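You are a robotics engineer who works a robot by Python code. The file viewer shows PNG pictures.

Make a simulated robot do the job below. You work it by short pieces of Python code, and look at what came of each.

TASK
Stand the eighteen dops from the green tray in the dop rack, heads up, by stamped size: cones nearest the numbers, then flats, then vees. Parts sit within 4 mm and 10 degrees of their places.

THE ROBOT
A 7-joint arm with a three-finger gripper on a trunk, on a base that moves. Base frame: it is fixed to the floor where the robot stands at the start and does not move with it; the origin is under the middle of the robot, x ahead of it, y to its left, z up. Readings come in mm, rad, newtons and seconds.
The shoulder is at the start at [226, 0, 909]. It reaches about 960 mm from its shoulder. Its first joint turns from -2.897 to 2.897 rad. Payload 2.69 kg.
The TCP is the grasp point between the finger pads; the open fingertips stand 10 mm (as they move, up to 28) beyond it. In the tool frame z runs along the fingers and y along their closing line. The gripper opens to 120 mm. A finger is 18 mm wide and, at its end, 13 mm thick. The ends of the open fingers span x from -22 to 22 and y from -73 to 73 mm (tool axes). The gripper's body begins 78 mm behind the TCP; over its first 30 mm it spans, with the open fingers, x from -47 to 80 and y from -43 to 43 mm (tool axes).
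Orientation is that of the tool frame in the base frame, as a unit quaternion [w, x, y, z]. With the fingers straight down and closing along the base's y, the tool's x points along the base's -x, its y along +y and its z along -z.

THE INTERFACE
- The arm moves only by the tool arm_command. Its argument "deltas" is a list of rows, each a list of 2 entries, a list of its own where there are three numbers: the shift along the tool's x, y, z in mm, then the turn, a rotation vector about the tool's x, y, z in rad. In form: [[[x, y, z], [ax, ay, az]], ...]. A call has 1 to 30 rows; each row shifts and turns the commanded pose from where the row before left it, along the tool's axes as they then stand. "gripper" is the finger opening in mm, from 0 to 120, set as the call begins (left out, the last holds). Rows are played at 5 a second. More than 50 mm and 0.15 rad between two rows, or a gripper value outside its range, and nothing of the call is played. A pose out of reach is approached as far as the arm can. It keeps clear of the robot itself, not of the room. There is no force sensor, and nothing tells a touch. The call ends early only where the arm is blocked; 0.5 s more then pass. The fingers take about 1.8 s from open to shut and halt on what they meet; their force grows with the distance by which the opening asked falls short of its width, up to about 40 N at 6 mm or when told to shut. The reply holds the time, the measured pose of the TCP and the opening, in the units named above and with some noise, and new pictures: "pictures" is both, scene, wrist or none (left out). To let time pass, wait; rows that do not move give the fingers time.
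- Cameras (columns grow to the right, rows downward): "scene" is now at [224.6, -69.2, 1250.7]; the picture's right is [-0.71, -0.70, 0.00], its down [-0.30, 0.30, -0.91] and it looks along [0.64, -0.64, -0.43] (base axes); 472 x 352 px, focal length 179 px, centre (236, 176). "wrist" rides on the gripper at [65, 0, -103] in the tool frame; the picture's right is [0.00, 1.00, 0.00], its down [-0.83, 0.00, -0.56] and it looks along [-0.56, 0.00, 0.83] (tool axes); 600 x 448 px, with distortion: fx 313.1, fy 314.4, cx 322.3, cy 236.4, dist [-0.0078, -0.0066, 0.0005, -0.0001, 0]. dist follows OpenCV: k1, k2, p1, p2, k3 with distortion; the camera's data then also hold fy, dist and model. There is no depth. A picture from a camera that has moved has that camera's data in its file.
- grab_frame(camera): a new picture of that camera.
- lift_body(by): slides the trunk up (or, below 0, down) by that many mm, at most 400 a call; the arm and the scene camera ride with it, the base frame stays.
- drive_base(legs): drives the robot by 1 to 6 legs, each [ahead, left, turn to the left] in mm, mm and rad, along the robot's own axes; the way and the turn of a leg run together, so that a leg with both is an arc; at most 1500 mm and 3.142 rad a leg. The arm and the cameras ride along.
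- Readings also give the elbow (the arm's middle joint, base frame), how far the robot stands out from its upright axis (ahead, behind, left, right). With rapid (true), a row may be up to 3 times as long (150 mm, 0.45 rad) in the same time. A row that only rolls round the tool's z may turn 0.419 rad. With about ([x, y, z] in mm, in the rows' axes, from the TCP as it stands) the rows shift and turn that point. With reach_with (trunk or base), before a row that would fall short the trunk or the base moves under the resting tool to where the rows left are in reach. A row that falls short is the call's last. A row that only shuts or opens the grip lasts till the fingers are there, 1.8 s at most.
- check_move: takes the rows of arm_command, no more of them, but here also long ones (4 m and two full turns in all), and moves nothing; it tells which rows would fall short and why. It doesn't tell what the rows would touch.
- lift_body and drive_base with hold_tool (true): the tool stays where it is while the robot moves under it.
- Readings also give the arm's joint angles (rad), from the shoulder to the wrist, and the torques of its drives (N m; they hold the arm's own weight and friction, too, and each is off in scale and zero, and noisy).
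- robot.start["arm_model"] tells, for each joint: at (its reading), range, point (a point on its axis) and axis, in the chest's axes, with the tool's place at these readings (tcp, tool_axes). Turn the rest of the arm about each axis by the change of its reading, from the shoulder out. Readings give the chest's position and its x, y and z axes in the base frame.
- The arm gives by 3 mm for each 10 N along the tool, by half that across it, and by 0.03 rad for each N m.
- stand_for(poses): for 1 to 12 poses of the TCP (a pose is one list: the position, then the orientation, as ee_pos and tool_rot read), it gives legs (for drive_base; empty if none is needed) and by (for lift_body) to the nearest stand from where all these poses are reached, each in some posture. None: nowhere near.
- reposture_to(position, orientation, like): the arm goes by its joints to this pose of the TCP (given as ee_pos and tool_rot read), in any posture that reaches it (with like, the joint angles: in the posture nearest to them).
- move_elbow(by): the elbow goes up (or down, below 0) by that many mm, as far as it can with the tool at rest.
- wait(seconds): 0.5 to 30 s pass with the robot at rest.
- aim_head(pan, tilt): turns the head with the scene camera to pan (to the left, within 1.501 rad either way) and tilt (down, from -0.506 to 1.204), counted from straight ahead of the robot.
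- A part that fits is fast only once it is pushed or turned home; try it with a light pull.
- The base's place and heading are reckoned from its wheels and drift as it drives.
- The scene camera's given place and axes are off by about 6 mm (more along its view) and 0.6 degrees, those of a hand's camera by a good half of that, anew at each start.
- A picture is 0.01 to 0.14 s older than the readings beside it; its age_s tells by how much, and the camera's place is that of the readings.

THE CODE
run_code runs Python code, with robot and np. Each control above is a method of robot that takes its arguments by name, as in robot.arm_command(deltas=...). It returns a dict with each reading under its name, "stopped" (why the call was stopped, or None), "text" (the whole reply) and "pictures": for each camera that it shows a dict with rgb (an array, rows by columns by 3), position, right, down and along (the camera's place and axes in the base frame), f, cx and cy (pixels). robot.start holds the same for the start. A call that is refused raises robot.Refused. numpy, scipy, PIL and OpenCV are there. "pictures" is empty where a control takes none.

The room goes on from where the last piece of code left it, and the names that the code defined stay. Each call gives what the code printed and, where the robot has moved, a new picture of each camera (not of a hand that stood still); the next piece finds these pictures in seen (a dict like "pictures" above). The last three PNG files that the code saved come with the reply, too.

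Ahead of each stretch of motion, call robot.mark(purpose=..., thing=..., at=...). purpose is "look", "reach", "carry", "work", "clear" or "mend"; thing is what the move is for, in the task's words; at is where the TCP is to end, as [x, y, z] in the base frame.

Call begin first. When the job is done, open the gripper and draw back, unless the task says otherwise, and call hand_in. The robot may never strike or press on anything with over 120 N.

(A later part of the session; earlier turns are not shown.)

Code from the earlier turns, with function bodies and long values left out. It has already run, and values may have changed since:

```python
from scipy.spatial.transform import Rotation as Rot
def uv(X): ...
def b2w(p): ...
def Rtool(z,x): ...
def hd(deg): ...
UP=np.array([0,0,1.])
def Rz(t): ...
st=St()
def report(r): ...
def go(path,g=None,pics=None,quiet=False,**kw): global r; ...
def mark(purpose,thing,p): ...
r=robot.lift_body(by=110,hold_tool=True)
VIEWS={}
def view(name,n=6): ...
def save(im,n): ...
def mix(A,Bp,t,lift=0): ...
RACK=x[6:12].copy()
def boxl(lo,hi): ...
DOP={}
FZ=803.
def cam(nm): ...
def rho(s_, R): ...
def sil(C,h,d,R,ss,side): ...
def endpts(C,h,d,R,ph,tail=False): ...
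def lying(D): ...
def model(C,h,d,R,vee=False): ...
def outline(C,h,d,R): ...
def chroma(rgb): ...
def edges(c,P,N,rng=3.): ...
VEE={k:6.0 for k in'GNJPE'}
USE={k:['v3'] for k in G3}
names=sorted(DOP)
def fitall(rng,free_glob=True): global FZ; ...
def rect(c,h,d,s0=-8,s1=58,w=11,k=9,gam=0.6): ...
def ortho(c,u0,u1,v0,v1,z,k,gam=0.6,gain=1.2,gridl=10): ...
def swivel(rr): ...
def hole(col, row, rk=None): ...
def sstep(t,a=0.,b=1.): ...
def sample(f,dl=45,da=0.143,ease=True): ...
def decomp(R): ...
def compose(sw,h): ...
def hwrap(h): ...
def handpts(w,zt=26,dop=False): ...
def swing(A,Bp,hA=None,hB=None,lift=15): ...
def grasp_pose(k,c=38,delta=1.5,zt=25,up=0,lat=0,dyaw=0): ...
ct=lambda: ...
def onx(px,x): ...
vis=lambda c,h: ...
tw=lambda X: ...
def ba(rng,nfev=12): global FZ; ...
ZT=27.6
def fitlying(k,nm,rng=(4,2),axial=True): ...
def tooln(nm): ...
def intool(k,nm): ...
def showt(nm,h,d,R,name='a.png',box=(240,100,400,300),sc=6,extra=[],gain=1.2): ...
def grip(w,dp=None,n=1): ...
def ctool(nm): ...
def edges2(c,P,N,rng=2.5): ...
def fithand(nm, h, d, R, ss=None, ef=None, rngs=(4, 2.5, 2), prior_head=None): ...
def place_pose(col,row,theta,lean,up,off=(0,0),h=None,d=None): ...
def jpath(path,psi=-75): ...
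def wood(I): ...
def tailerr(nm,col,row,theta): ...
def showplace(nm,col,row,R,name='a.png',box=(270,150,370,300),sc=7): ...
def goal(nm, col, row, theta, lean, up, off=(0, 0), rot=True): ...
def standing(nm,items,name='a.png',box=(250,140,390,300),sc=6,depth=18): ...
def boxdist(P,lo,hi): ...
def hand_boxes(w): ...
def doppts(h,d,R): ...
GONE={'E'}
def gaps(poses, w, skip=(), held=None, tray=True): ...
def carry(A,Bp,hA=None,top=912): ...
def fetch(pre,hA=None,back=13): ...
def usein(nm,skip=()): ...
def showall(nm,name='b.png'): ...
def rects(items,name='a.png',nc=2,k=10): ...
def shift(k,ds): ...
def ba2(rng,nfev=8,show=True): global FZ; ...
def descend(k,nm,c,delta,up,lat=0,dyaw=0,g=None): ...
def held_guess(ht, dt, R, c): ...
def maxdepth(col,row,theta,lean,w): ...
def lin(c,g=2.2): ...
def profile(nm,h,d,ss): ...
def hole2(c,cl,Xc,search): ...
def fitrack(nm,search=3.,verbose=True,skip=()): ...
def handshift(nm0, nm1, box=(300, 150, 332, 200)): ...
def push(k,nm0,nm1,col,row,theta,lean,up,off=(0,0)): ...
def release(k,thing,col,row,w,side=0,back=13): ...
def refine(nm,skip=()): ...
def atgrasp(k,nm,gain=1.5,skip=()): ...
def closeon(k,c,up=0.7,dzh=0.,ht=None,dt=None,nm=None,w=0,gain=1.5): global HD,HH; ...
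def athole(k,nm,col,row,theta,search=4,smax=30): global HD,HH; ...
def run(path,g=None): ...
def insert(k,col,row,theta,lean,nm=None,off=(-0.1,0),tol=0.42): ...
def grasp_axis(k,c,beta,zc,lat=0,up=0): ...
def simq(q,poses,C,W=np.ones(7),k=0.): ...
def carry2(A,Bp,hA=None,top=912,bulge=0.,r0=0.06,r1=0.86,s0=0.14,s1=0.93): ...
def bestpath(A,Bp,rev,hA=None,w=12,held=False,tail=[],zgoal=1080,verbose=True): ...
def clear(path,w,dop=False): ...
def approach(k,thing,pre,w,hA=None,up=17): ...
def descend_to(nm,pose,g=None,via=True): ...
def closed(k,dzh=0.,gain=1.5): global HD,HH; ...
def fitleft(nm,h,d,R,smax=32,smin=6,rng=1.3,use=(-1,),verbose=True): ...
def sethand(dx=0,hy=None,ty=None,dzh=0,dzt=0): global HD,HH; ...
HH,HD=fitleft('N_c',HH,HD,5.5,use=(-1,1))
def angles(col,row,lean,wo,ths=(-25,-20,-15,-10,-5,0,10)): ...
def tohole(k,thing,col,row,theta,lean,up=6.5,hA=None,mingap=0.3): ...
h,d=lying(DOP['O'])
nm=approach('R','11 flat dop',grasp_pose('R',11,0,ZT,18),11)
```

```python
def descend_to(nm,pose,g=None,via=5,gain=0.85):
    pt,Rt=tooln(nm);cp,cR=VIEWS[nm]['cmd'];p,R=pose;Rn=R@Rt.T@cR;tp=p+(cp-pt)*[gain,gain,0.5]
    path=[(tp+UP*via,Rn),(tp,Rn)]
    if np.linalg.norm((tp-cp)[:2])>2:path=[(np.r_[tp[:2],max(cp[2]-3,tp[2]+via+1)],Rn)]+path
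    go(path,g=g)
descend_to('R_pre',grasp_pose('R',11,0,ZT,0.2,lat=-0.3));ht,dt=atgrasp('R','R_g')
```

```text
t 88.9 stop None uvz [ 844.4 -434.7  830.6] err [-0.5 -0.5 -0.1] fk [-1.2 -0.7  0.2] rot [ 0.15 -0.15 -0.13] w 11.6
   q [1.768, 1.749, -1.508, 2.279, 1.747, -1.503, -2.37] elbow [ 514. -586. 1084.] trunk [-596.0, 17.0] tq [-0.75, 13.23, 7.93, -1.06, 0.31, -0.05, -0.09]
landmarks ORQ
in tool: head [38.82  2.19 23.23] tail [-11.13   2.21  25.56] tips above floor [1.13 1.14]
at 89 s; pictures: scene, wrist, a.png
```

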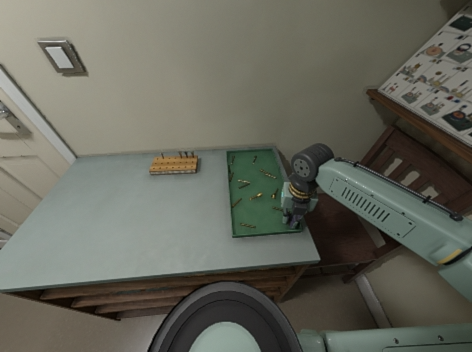

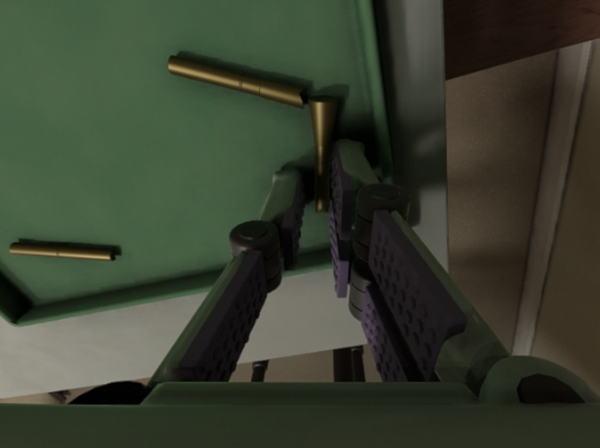

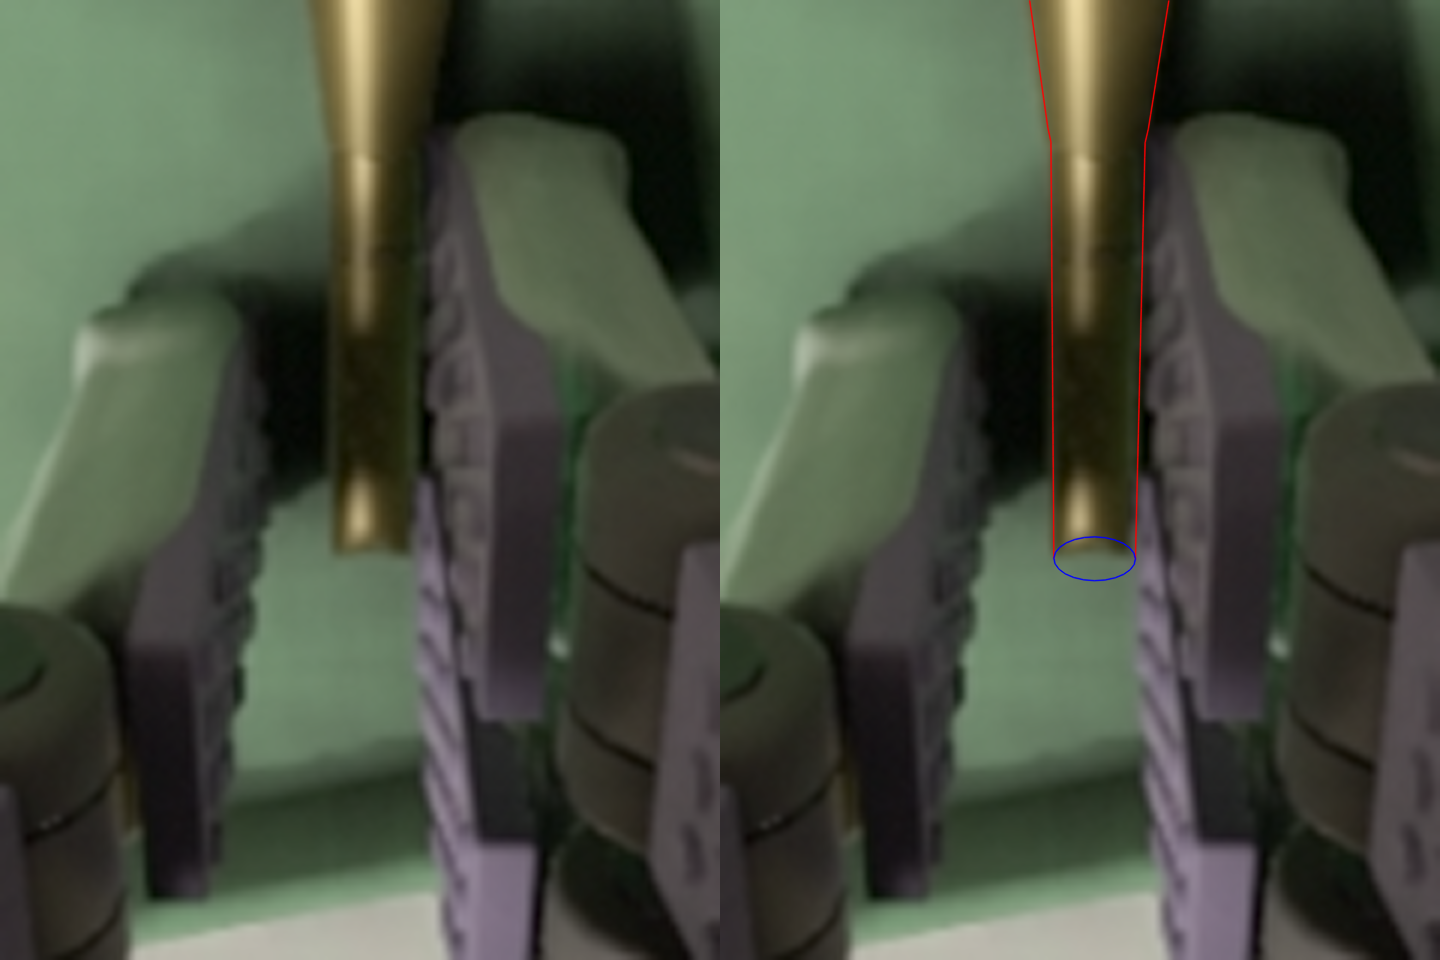

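```python
def descend_to(nm,pose,g=None,via=5):
    pt,Rt=tooln(nm);cp,cR=VIEWS[nm]['cmd'];p,R=pose;Rn=R@Rt.T@cR if np.linalg.norm(Rot.from_matrix(R@Rt.T).as_rotvec())>0.012 else cR
    mean=b2w([-0.4,-0.5,0.8]);tp=p-(mean+0.3*((pt-cp)-mean));path=[(tp+UP*via,Rn),(tp,Rn)]
    if np.linalg.norm((tp-cp)[:2])>2.5:path=[(np.r_[tp[:2],max(cp[2]-3,tp[2]+via+1)],Rn)]+path
    go(path,g=g)
go([(st.p+st.R[:,1]*1.9-UP*0.7,st.R)],quiet=True);grip(0,n=1);print(r['width'])
def relocate(k,new,du,dv,dyaw=0,lift=12,thing=None,purpose='carry'):
    p0,R0=st.p.copy(),st.R.copy();D=b2w([du,dv,0]);f=lambda t:(p0+D*sstep(t,0.12,0.88)+UP*(lift*min(1,np.sin(np.pi*t)*1.7)+0.2*t),Rz(np.radians(dyaw)*sstep(t,0.12,0.88))@R0)
    path=sample(f,dl=22);path=[f(0.07)]+path[:-1]+[f(0.96),path[-1]];mark(purpose,thing,path[-1][0]);go(path)
    h,d=lying(DOP[k]);Z=Rz(np.radians(dyaw));DOP[new]=dict(h=p0+D+Z@(h-p0),yaw=DOP[k]['yaw']+np.radians(dyaw),R=DOP[k]['R'],dz=0,dg=0);USE[new]=[];names.append(new);GONE.add(k)
    if k in VEE:VEE[new]=VEE[k]
relocate('R','R2',-2,62,thing='11 flat dop');view('R2_d',6);showall('R2_d')
```

```text
t 90.6 stop None uvz [ 845.4 -437.   830. ] err [ 0.9 -1.  -0. ] fk [ 0.6 -2.   1.2] rot [ 0.15 -0.15 -0.13] w 6.4
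   q [1.768, 1.747, -1.51, 2.272, 1.745, -1.504, -2.377] elbow [ 514. -585. 1084.] trunk [-596.0, 17.0] tq [-0.95, 13.06, 8.48, -1.18, 0.21, 0.11, -0.09]
6.4
t 92.3 stop None uvz [ 843.3 -373.8  831.3] err [0.9 0.2 1.1] fk [ 0.9 -0.9  1.3] rot [ 0.04 -0.11 -0.13] w 6.4
   q [1.67, 1.772, -1.497, 2.379, 1.759, -1.478, -2.175] elbow [ 553. -585. 1095.] trunk [-596.0, 17.0] tq [-0.52, 11.88, 8.33, -2.25, -0.15, 0.08, -0.1]
at 92 s; pictures: scene, wrist, b.png
```

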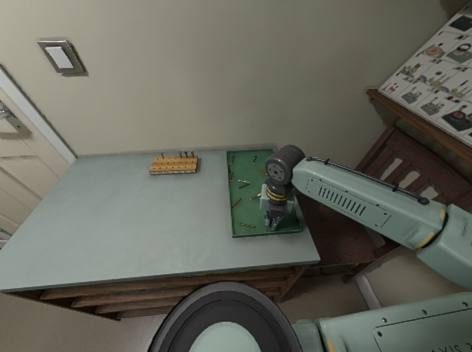

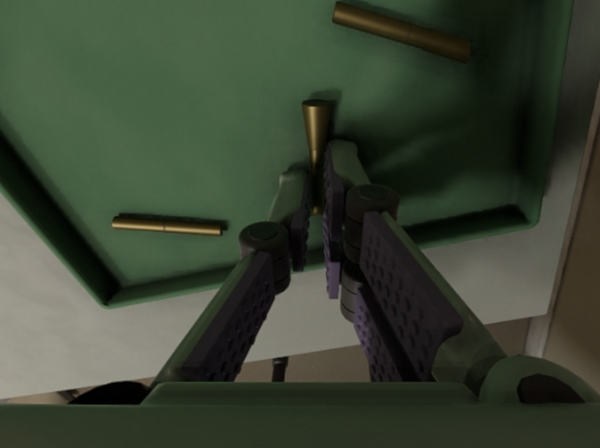

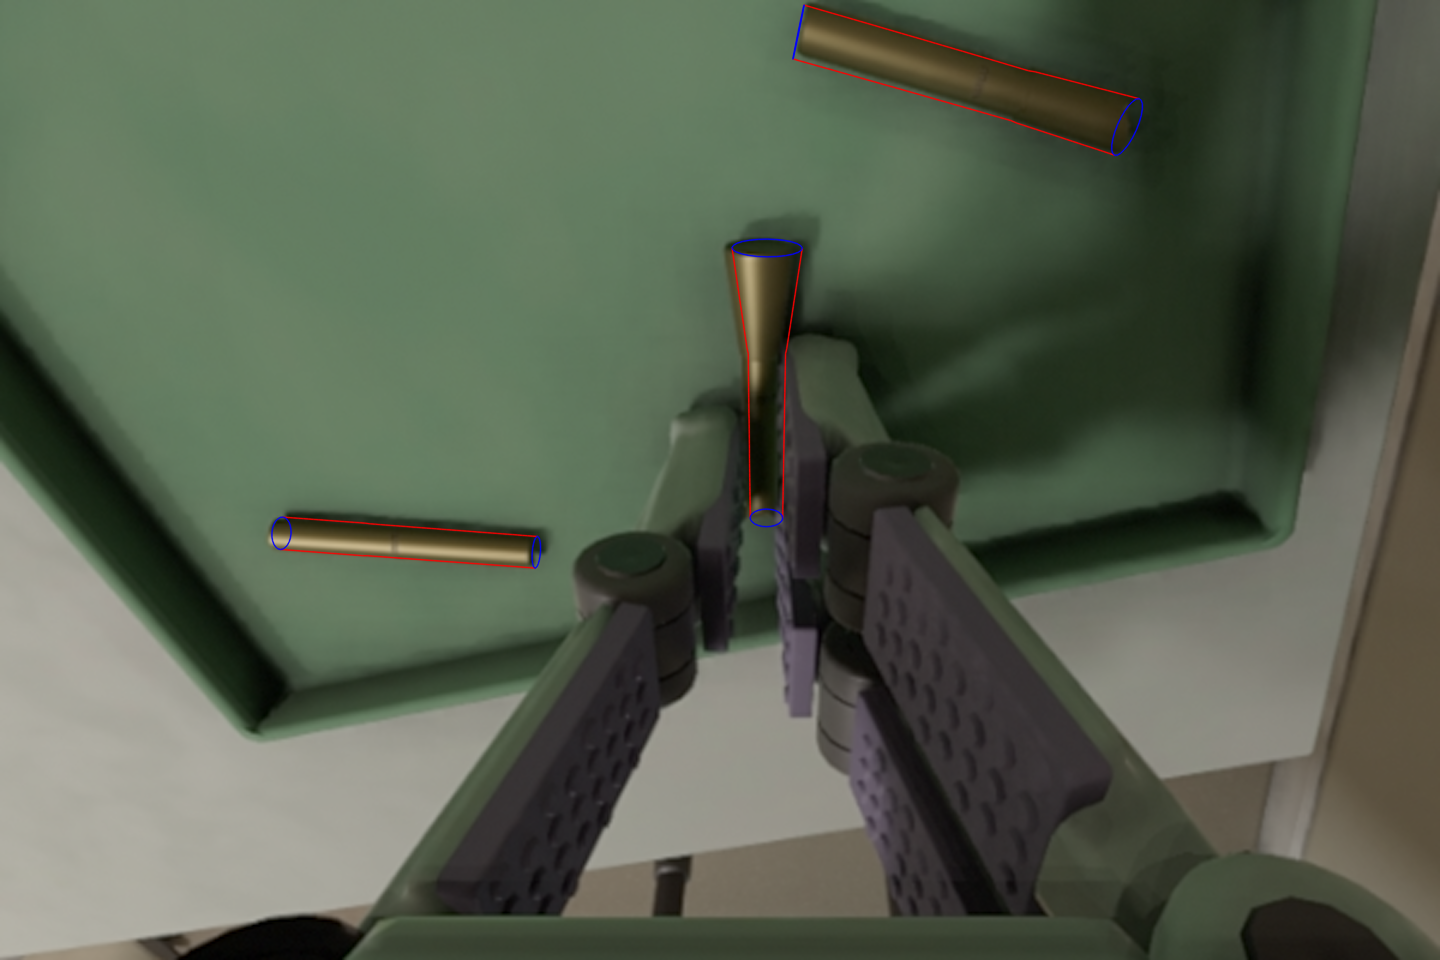

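```python
def slide(k,thing,dist,w,delta=1.5):
    x=st.R[:,0]*[1,1,0];x/=np.linalg.norm(x);tip=st.p+st.R[:,2]*ZT;dl=np.radians(delta);R=Rtool(-UP*np.cos(dl)-x*np.sin(dl),x);p=tip+x*dist+UP*(0.3+22*np.sin(dl))-R[:,2]*ZT
    mark('reach',thing,p);A=(st.p,st.R);go([A,mix(A,(p,R),0.4,0.5),mix(A,(p,R),0.85,0.3),(p,R)],g=w)
    nm=k+'_g';view(nm,8);usein(nm,skip=[k]);ba2(3,show=False);fitlying(k,nm,(6,3,2));USE[k]=[nm];ht,dt=intool(k,nm);showt(nm,ht,dt,DOP[k]['R'],box=(260,120,380,280),gain=1.5)
slide('R2','11 flat dop',24.5,18)
```

```text
t 93.9 stop None uvz [ 867.  -381.6  832.7] err [ 0.  -1.3  1.6] fk [ 1.2 -1.   2.6] rot [ 0.21 -0.02 -0.13] w 17.8
   q [1.606, 1.772, -1.518, 2.281, 1.782, -1.492, -2.211] elbow [ 575. -586. 1092.] trunk [-596.0, 17.0] tq [-0.8, 13.04, 9.06, -1.42, -0.01, 0.1, -0.07]
landmarks OQ
R2 edges 21 cost 4.1 head [ 879.3 -384.2  807.9] yaw -14.0
in tool: head [12.87 -0.16 24.69] tail [-37.    -0.02  28.34] tips above floor [2.34 3.51]
at 94 s; pictures: scene, wrist, a.png
```

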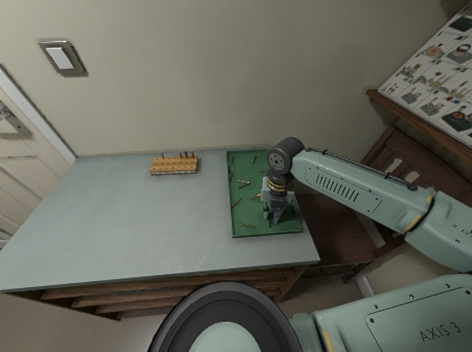

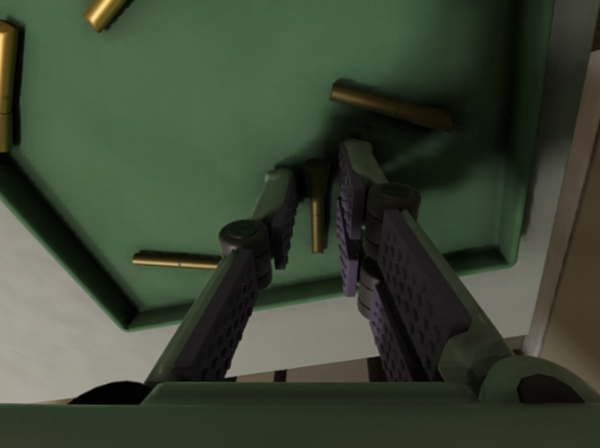

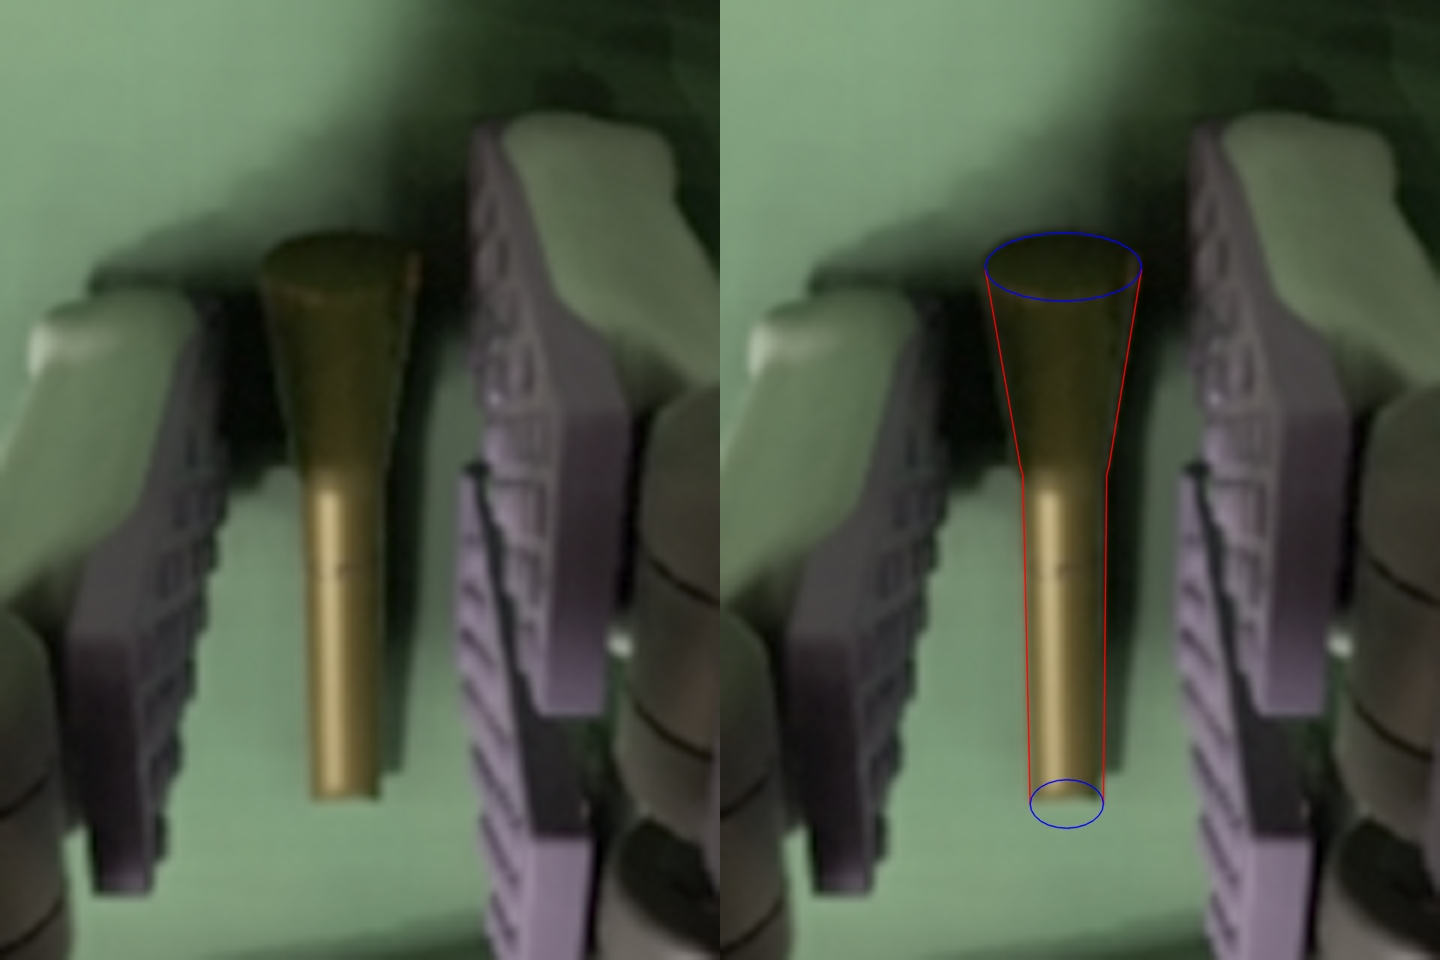

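```python
def closeon(k,c,up=0.6,dzh=0.,nm=None,gain=1.5):
    nm=nm or k+'_g';pt,Rt=tooln(nm);h,d=lying(DOP[k]);ht=Rt.T@(h-pt);dt=Rt.T@d;t=ht-50*dt
    low=((np.array([[22,0,ZT],[-22,0,ZT]])@Rt.T+pt)[:,2]-FZ).min();dx=t[0]+c;dy=ht[1];hx=Rt[:,0]*[1,1,0];dp=hx*dx*(abs(dx)>1.2)+Rt[:,1]*[1,1,0]*dy*(abs(dy)>1.2)-UP*max(low-up,0)
    if abs(dx)>1.8 or abs(dy)>2 or low-up>1.3:go([(st.p+dp,st.R)],quiet=True);dp=0*dp
    grip(0,dp,n=1);closed(k,dzh,gain)
def closed(k,dzh=0.,gain=1.5):
    global HH,HD
    nm=k+'_c';view(nm,8);usein(nm,skip=[k]);ba2(3,show=False);ht,dt=intool(k,nm);t=ht-50*dt;ht=ht+[0,0,dzh];dt=(ht-t)/np.linalg.norm(ht-t)
    h_,d_=held_guess(ht,dt,DOP[k]['R'],-t[0]);h_[1]-=0.15;t=h_-50*d_;t[1]=h_[1]+(t[1]-h_[1])*0.85;d_=(h_-t)/np.linalg.norm(h_-t)
    HH,HD=fitleft(nm,h_,d_,DOP[k]['R'],use=(-1,1));showt(nm,HH,HD,DOP[k]['R'],box=(260,120,380,280),gain=gain);GONE.add(k)
closeon('R2',36.5)
```

```text
t 95.5 stop None uvz [ 867.  -381.9  831.4] err [ 0.1 -1.6  2. ] fk [ 0.5 -2.   2.8] rot [-0.19  0.23  0.02] w 9.8
   q [1.607, 1.772, -1.522, 2.286, 1.772, -1.491, -2.204] elbow [ 575. -586. 1092.] trunk [-596.0, 17.0] tq [-1.14, 12.19, 8.29, -1.06, 0.54, 0.62, -0.03]
landmarks OQ
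in tool: head [12.87 -1.   23.5 ] tail [-37.01  -0.79  26.94] tips above floor [1.2  2.18]
side fit: inliers 32/52 head [12.87  0.45 23.5 ] tail [-36.93   1.71  26.94]
at 96 s; pictures: scene, wrist, a.png
```

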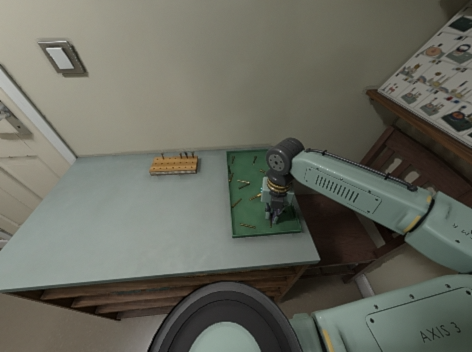

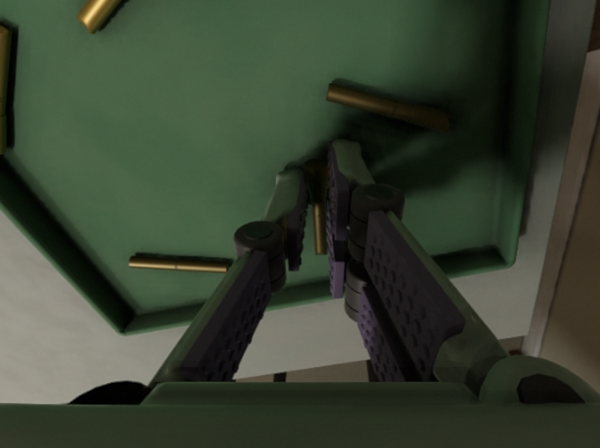

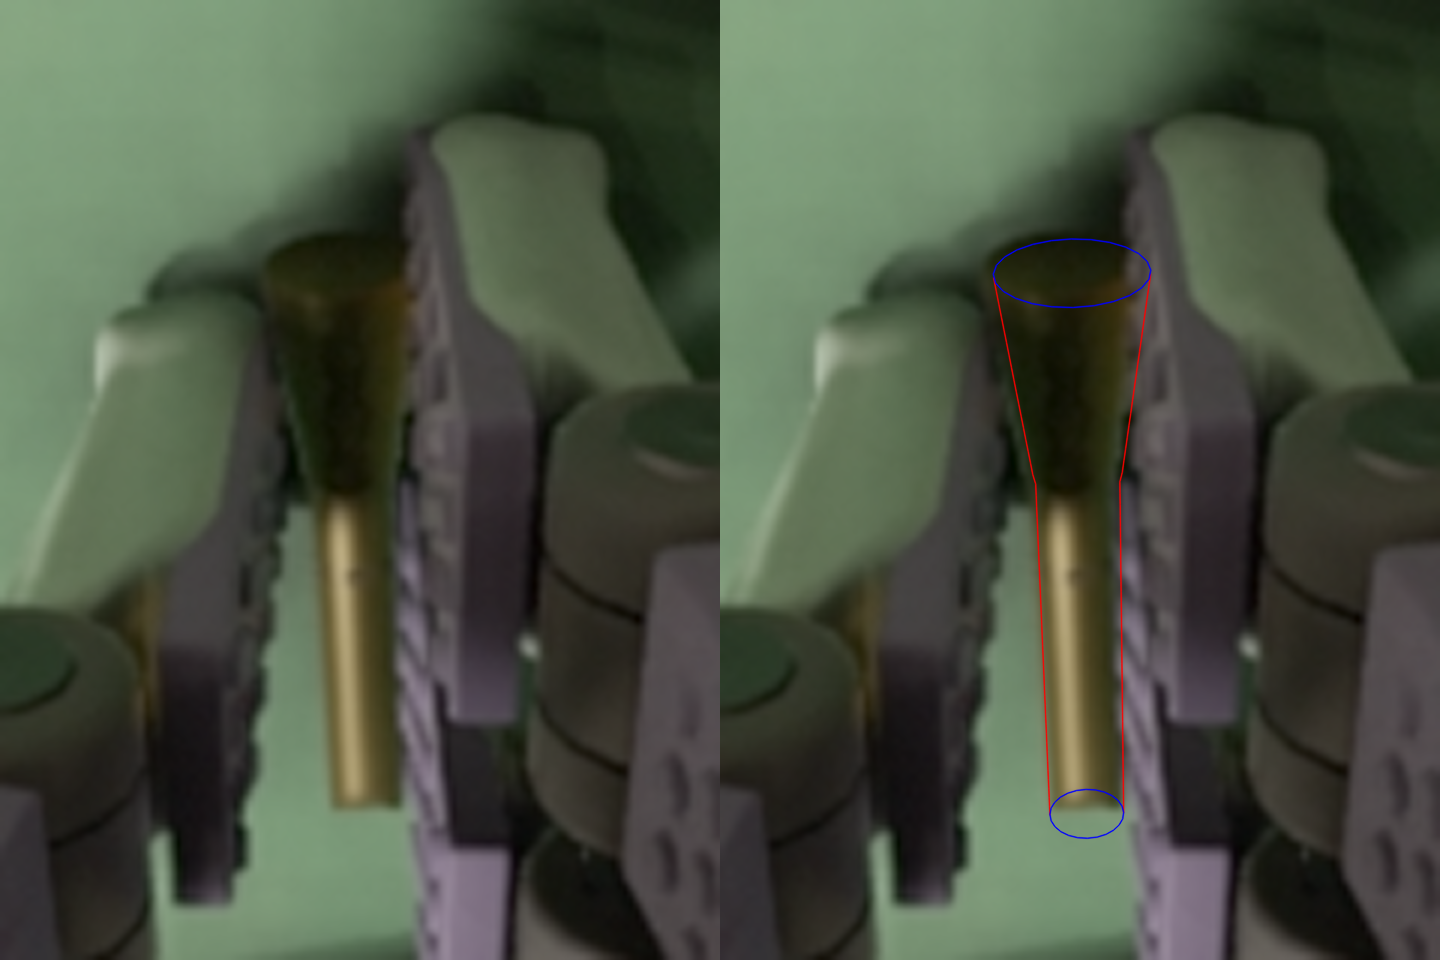

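```python
sethand(0.3,-0.15,1.75,dzh=-0.2,dzt=-0.2)
ARR=[]
def tohole(k,thing,col,row,theta,lean,up=4.5,hA=None,mingap=0.3):
    w=r['width'];md=maxdepth(col,row,theta,lean,w);fin=place_pose(col,row,theta,lean,-min(md-1.5,10.5));tg=place_pose(col,row,theta,lean,up+11)
    path=bestpath((st.p,st.R),tg,False,hA,tail=[fin])+[place_pose(col,row,theta,lean,up+3.5),place_pose(col,row,theta,lean,up)]
    z=clear(path+[fin],w,True);gp=gaps([(st.p,st.R)]+path[1:]+[fin],w,held=True,tray=False);print('max depth %.1f'%md,gp)
    assert min(list(gp.values())+[9])>mingap and z[-1]>807
    mark('carry',thing,fin[0]);run(path);return athole(k,k+'_h',col,row,theta)
e=tohole('R2','11 flat dop',2,1,-3,2)
```

```text
path: bulge 0 (0.06, 0.86, 0.14, 0.93) rows 14 elbow z 1065..1153 end 1065 joint margin 0.20 [ 0.42  1.74 -2.09  2.08  0.05 -1.63 -0.98]
lowest z: mid 844 end [838. 830. 827. 812.]  max u 1159
max depth 13.8 {}
t 99.1 stop None uvz [1131.3  -48.3  868. ] err [-0.1  1.1 -0.8] fk [0.9 1.7 0.2] rot [ 0.06 -0.1  -0.17] w 9.8
   q [0.461, 1.73, -2.025, 2.093, 0.056, -1.621, -1.054] elbow [ 881. -355. 1059.] trunk [-596.0, 17.0] tq [-0.07, 16.53, 9.99, -0.75, -1.52, -0.84, -0.13]
rack [1154.98  -24.    825.23] yaw -1.65 holes [2, 5, 6, 9, 11, 12, 13, 18, 20] rms 0.03 sd [0.08 0.05 0.11]
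side fit: inliers 24/24 head [13.17 -0.19 23.28] tail [-36.67   1.65  26.72]
tail - hole: fwd 0.14 right -0.37 up 3.95   lean fwd 2.1 right -0.2
at 99 s; pictures: scene, wrist, a.png
```

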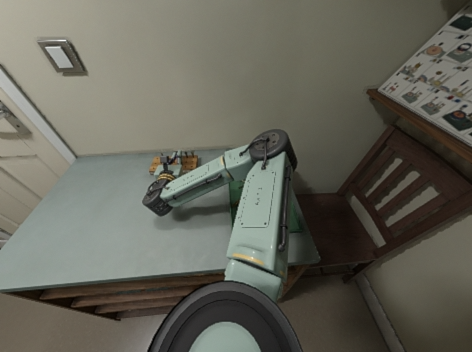

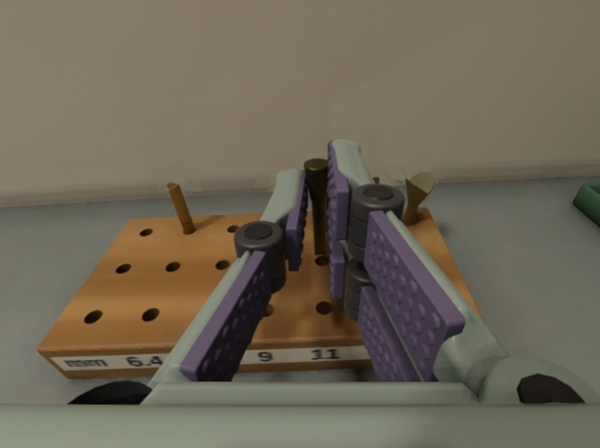

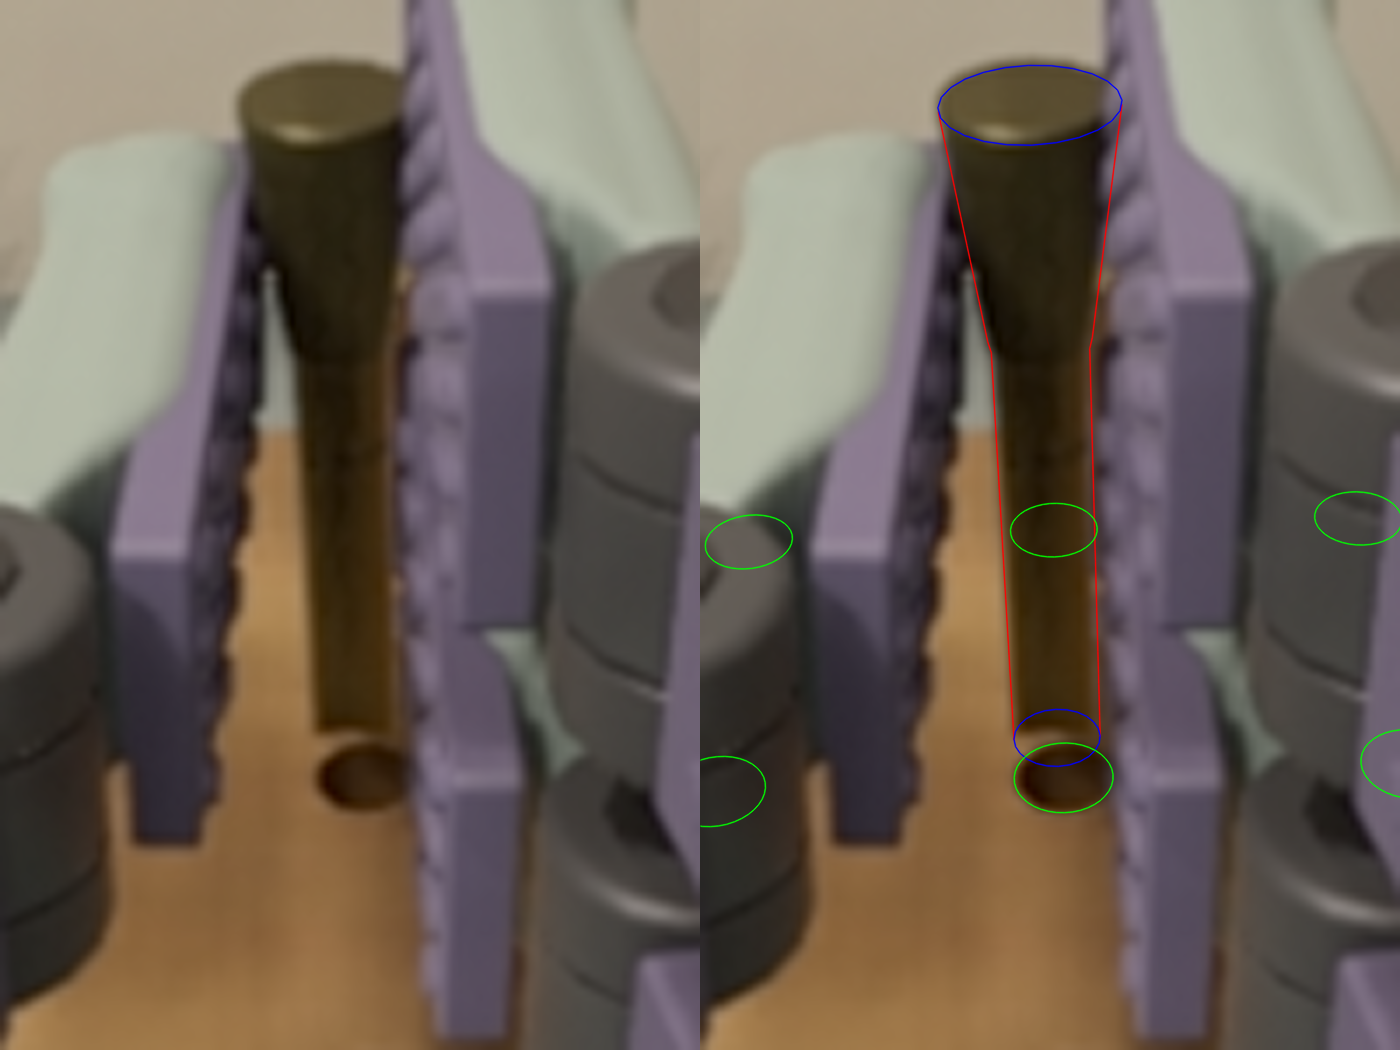

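```python
def insert(k,col,row,theta,lean,nm=None,off=(-0.1,0),tol=0.5):
    nm=nm or k+'_h';md=maxdepth(col,row,theta,lean,r['width']);dep=min(md-1.7,10.0);O_=hd(theta)*off[0]+hd(theta-90)*off[1]
    def step(nm,up,gain,rows=1):
        pt,Rt=tooln(nm);e=pt+Rt@(HH-50*HD)-hole(col,row)-O_;cp=st.p.copy();tp=cp-np.r_[e[:2]*gain,e[2]-up]
        go(([(np.r_[tp[:2],cp[2]-2.],st.R)] if rows==2 else [])+[(tp,st.R)],quiet=True)
    def look(nm):
        view(nm,6);fitrack(nm,1.5,False);e=tailerr(nm,col,row,theta);return e,np.linalg.norm((e-O_)[:2])
    for it,up in enumerate((0.9,0.2,0.0)):
        step(nm,up,0.75 if it==0 else 0.6);nm=k+'_m%d'%it;e,lat=look(nm)
        if lat<tol:break
    else: showplace(nm,col,row,DOP[k]['R']);print('NOT CENTRED');return False
    step(nm,-4.5,0.6);e,lat=look(k+'_i');sh=handshift(nm,k+'_i',(302,150,326,185))
    if e[2]>-3.0 or lat>1.2 or abs(sh[1])>0.7:showplace(k+'_i',col,row,DOP[k]['R']);print('CHECK',sh);report(r);return False
    step(k+'_i',-dep,0.6);e,lat=look(k+'_j');showplace(k+'_j',col,row,DOP[k]['R'],'b.png');sh=handshift(nm,k+'_j',(302,150,326,185));print('slip',sh,'rack',uv(RACK[:3])[0].round(1),np.degrees(RACK[3]).round(2));report(r)
    return e[2]<-dep+1.8 and abs(sh[1])<0.7
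if insert('R2',2,1,-3,2):release('R2','11 flat dop',2,1,15)
```

```text
tail - hole: fwd 0.05 right 0.55 up 0.92   lean fwd 2.2 right -0.2
tail - hole: fwd -0.08 right 0.58 up 0.08   lean fwd 2.2 right -0.2
tail - hole: fwd -0.08 right 0.49 up 0.02   lean fwd 2.2 right -0.2
tail - hole: fwd -0.78 right 0.58 up -4.00   lean fwd 2.1 right -0.2
tail - hole: fwd -0.62 right 0.64 up -10.56   lean fwd 2.1 right -0.2
slip (0.2, -0.6, 0.96) rack [1155.   -24.4  826.2] -1.56
t 101.5 stop None uvz [1131.3  -50.1  854.8] err [-0.3 -1.6  0.4] fk [-0.8 -0.2  0.8] rot [ 0.08 -0.02 -0.15] w 9.8
   q [0.449, 1.721, -2.056, 2.084, 0.04, -1.627, -1.03] elbow [ 887. -356. 1054.] trunk [-596.0, 17.0] tq [-0.52, 17.34, 9.64, -0.57, -1.59, -0.81, -0.02]
t 103.2 stop None uvz [1108.4  -48.3  876.4] err [-1.2 -1.  -2. ] fk [-0.9 -0.5 -1.1] rot [ 0.15 -0.36 -0.15] w 15.1
   q [0.469, 1.751, -2.009, 2.168, 0.079, -1.679, -1.054] elbow [ 884. -360. 1066.] trunk [-596.0, 17.0] tq [-0.39, 16.5, 9.1, -0.67, -1.64, -0.72, -0.05]
rack [1154.7   -23.65  825.67] yaw -1.63 holes [2, 5, 6, 12, 13, 18, 20] rms 0.03 sd [0.1  0.06 0.12]
at 103 s; pictures: scene, wrist, b.png, a.png
```

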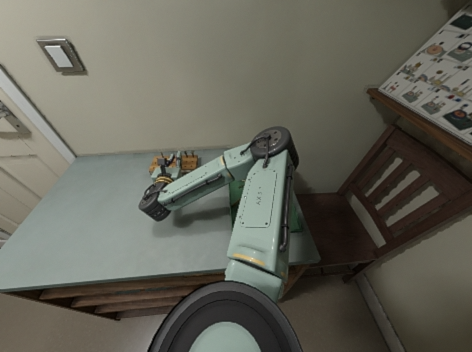

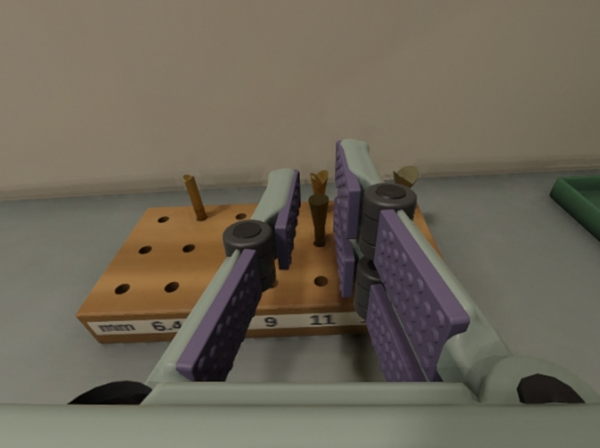

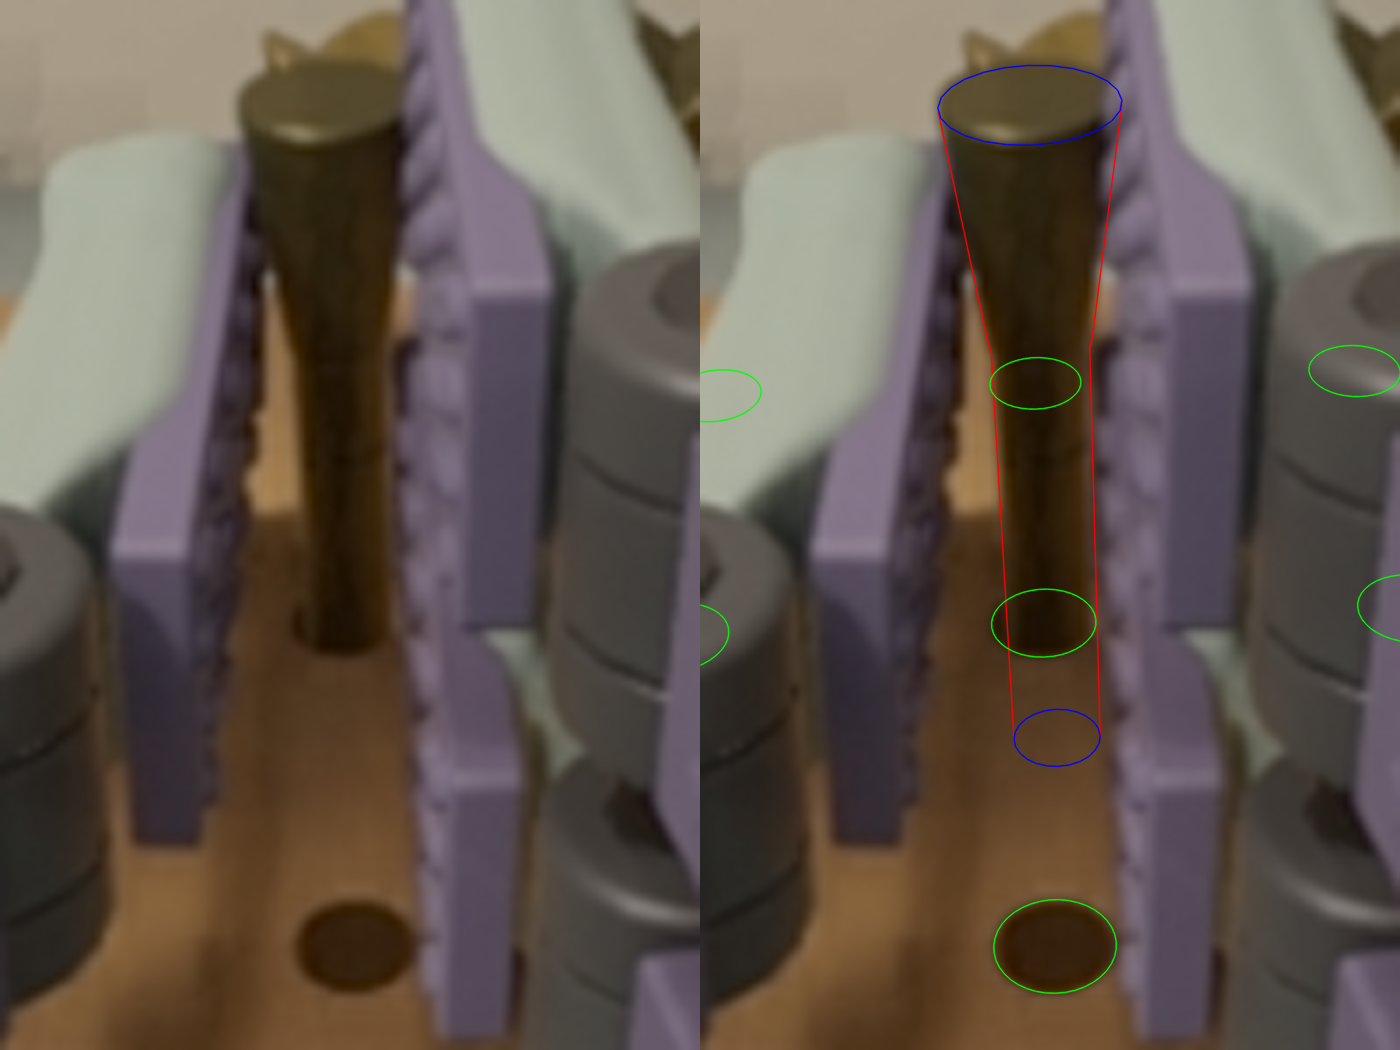

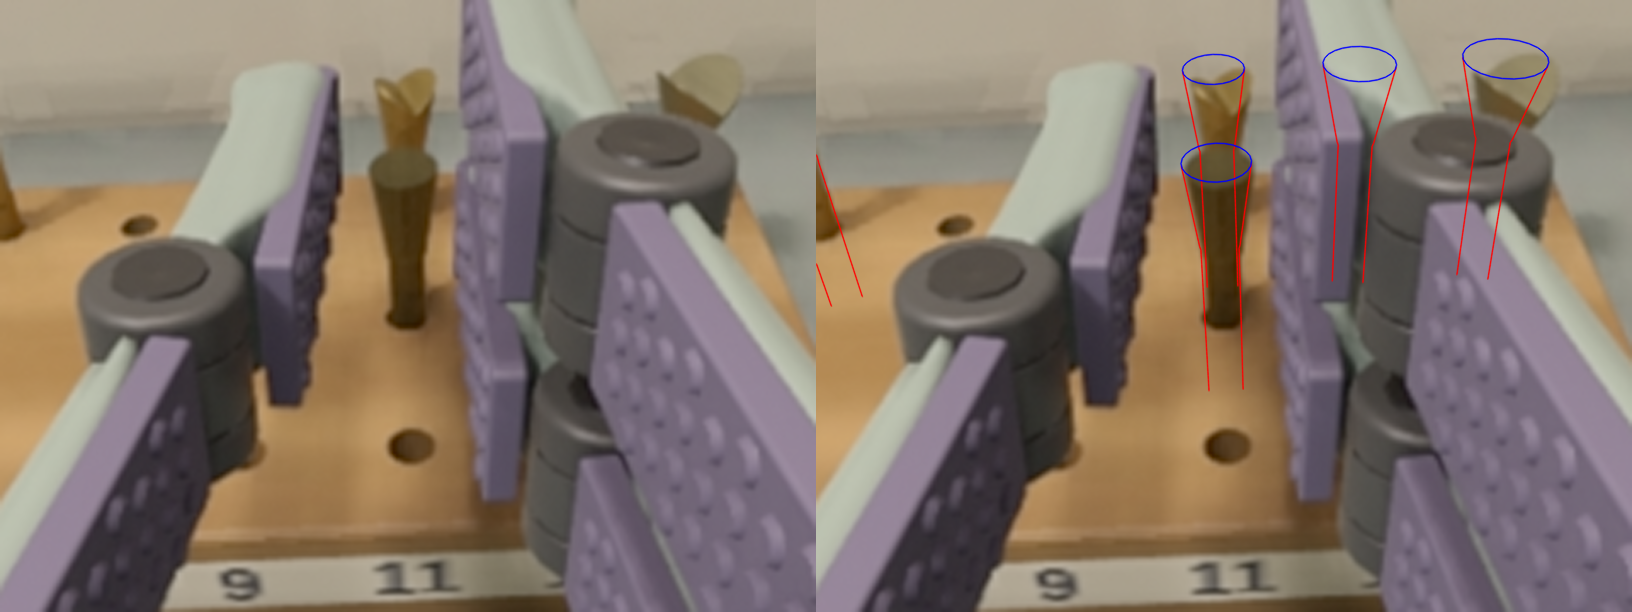

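```python
def pick(k,thing,c,delta,w,lat=0,dyaw=0,hA=None,extra=[]):
    print(gaps([grasp_pose(k,c,delta,ZT,1,lat,dyaw)],w))
    nm=approach(k,thing,grasp_pose(k,c,delta,ZT,18,lat,dyaw),w,hA);old=lying(DOP[k])[0];refine(nm);showall(nm,'b.png');rects([(k,nm)]+[(x,nm) for x in extra],'c.png')
    mv=np.linalg.norm(lying(DOP[k])[0]-old);print('moved',mv.round(2),'seen' ,nm in USE[k])
    return nm
nm=pick('O','7.5 vee dop',38,1.2,15)
```

```text
{'O': 3.8}
path: bulge 0.2 (0.06, 0.86, 0.14, 0.93) rows 21 elbow z 1023..1077 end 1045 joint margin 0.17 [ 1.64  1.64 -1.42  2.16  1.72 -1.65 -0.55]
lowest z: mid 868 end [865. 855. 839. 822.]  max u 1138
{}
t 107.9 stop None uvz [ 888.5 -429.4  846.8] err [ 0.7  0.3 -1.7] fk [-1.3 -0.3 -2.3] rot [ 0.   -0.14 -0.08] w 15.1
   q [1.639, 1.635, -1.426, 2.159, 1.719, -1.634, -0.557] elbow [ 559. -591. 1050.] trunk [-596.0, 17.0] tq [-0.49, 13.71, 10.33, -0.75, 0.14, -0.01, -0.04]
landmarks GLOK
FZ 802.38 he [-3.79  1.25  0.98] [-0.02  0.45 -0.22]
view fix [ 0.53 -0.22  0.31]
moved 0.19 seen True
at 108 s; pictures: scene, wrist, b.png, c.png
```

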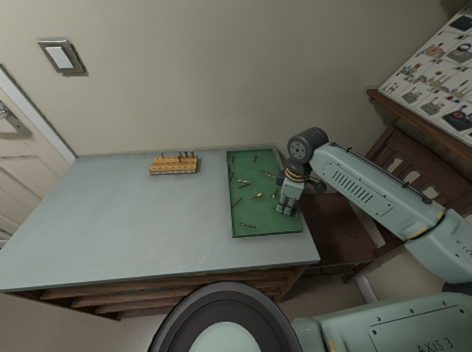

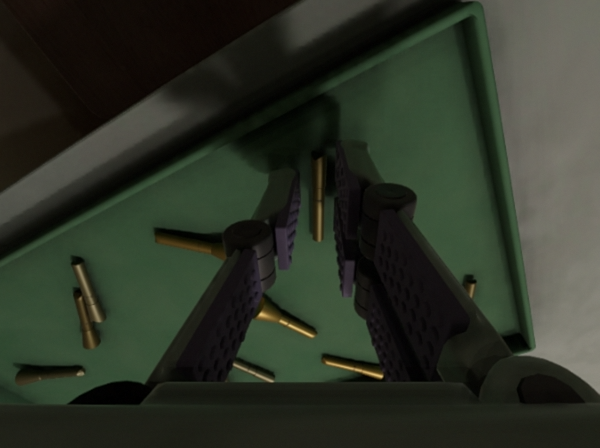

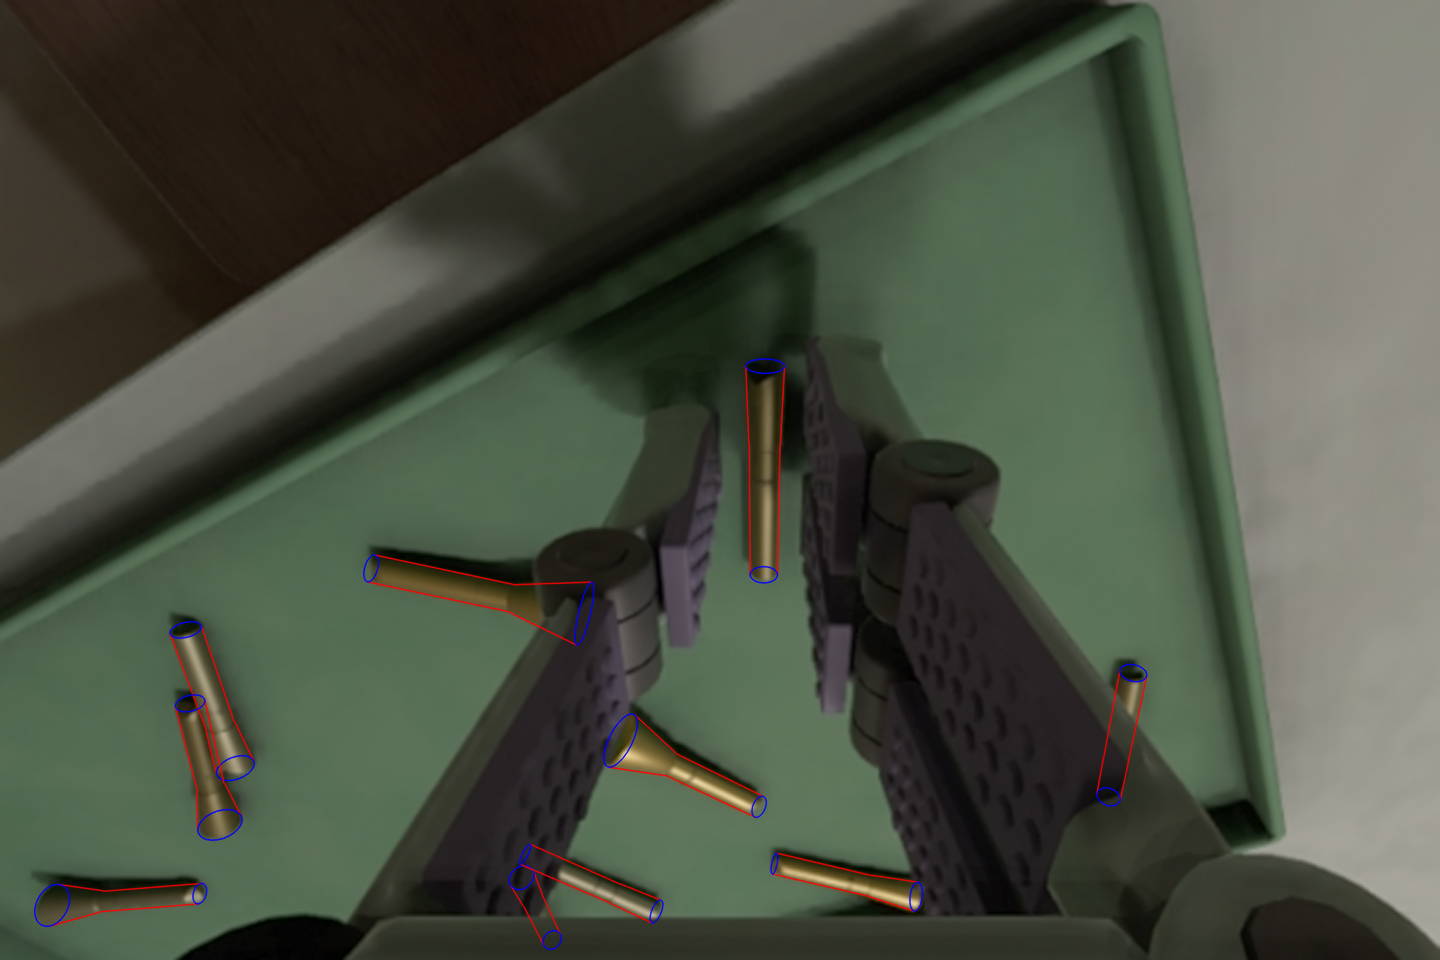

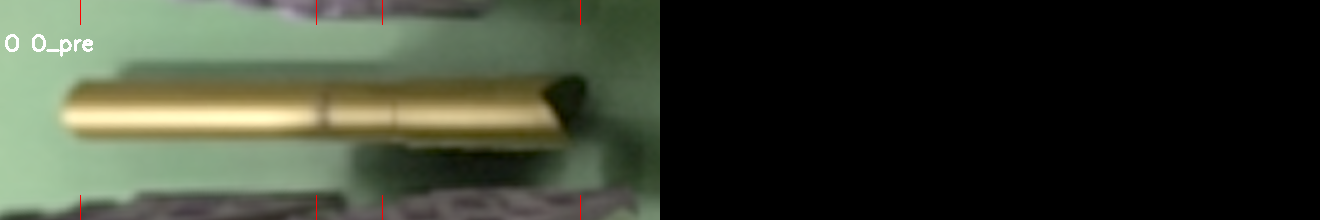

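```python
def take(k,c,delta,up=0.9,lat=0,dyaw=0,dzh=0.):
    descend_to(k+'_pre',grasp_pose(k,c,delta,ZT,up,lat,dyaw));ht,dt=atgrasp(k,k+'_g');t=ht-50*dt
    assert k+'_g' in USE[k] or True
    if abs(ht[1]+lat)>3 or abs(t[0]+c)>4:print('OFF');return False
    closeon(k,c,up=0.8,dzh=dzh);return True
take('O',38,1.2)
```

```text
t 108.5 stop None uvz [ 887.5 -430.3  832.6] err [-0.4 -1.   1.3] fk [-1.6 -1.   0.3] rot [-0.07 -0.29 -0.18] w 15.1
   q [1.642, 1.613, -1.456, 2.166, 1.684, -1.62, -0.56] elbow [ 560. -593. 1037.] trunk [-596.0, 17.0] tq [0.27, 13.2, 7.89, -1.07, -0.39, -0.23, -0.11]
landmarks GLOK
in tool: head [11.42  0.45 25.79] tail [-38.54  -0.21  27.68] tips above floor [1.66 2.81]
t 109.7 stop None uvz [ 887.4 -430.1  831.3] err [-0.5 -0.7  0.9] fk [-2.   0.1  0.1] rot [-0.22  0.14  0.07] w 7.1
   q [1.637, 1.614, -1.459, 2.168, 1.682, -1.623, -0.552] elbow [ 559. -590. 1039.] trunk [-596.0, 17.0] tq [-0.82, 13.87, 8.82, -1.03, -0.52, 0.47, -0.16]
landmarks GLK
in tool: head [11.46 -0.65 24.61] tail [-38.52  -1.24  26.16] tips above floor [0.55 1.41]
side fit: inliers 33/52 head [11.46 -1.27 24.61] tail [-38.52   0.61  26.16]
at 110 s; pictures: scene, wrist, a.png
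```

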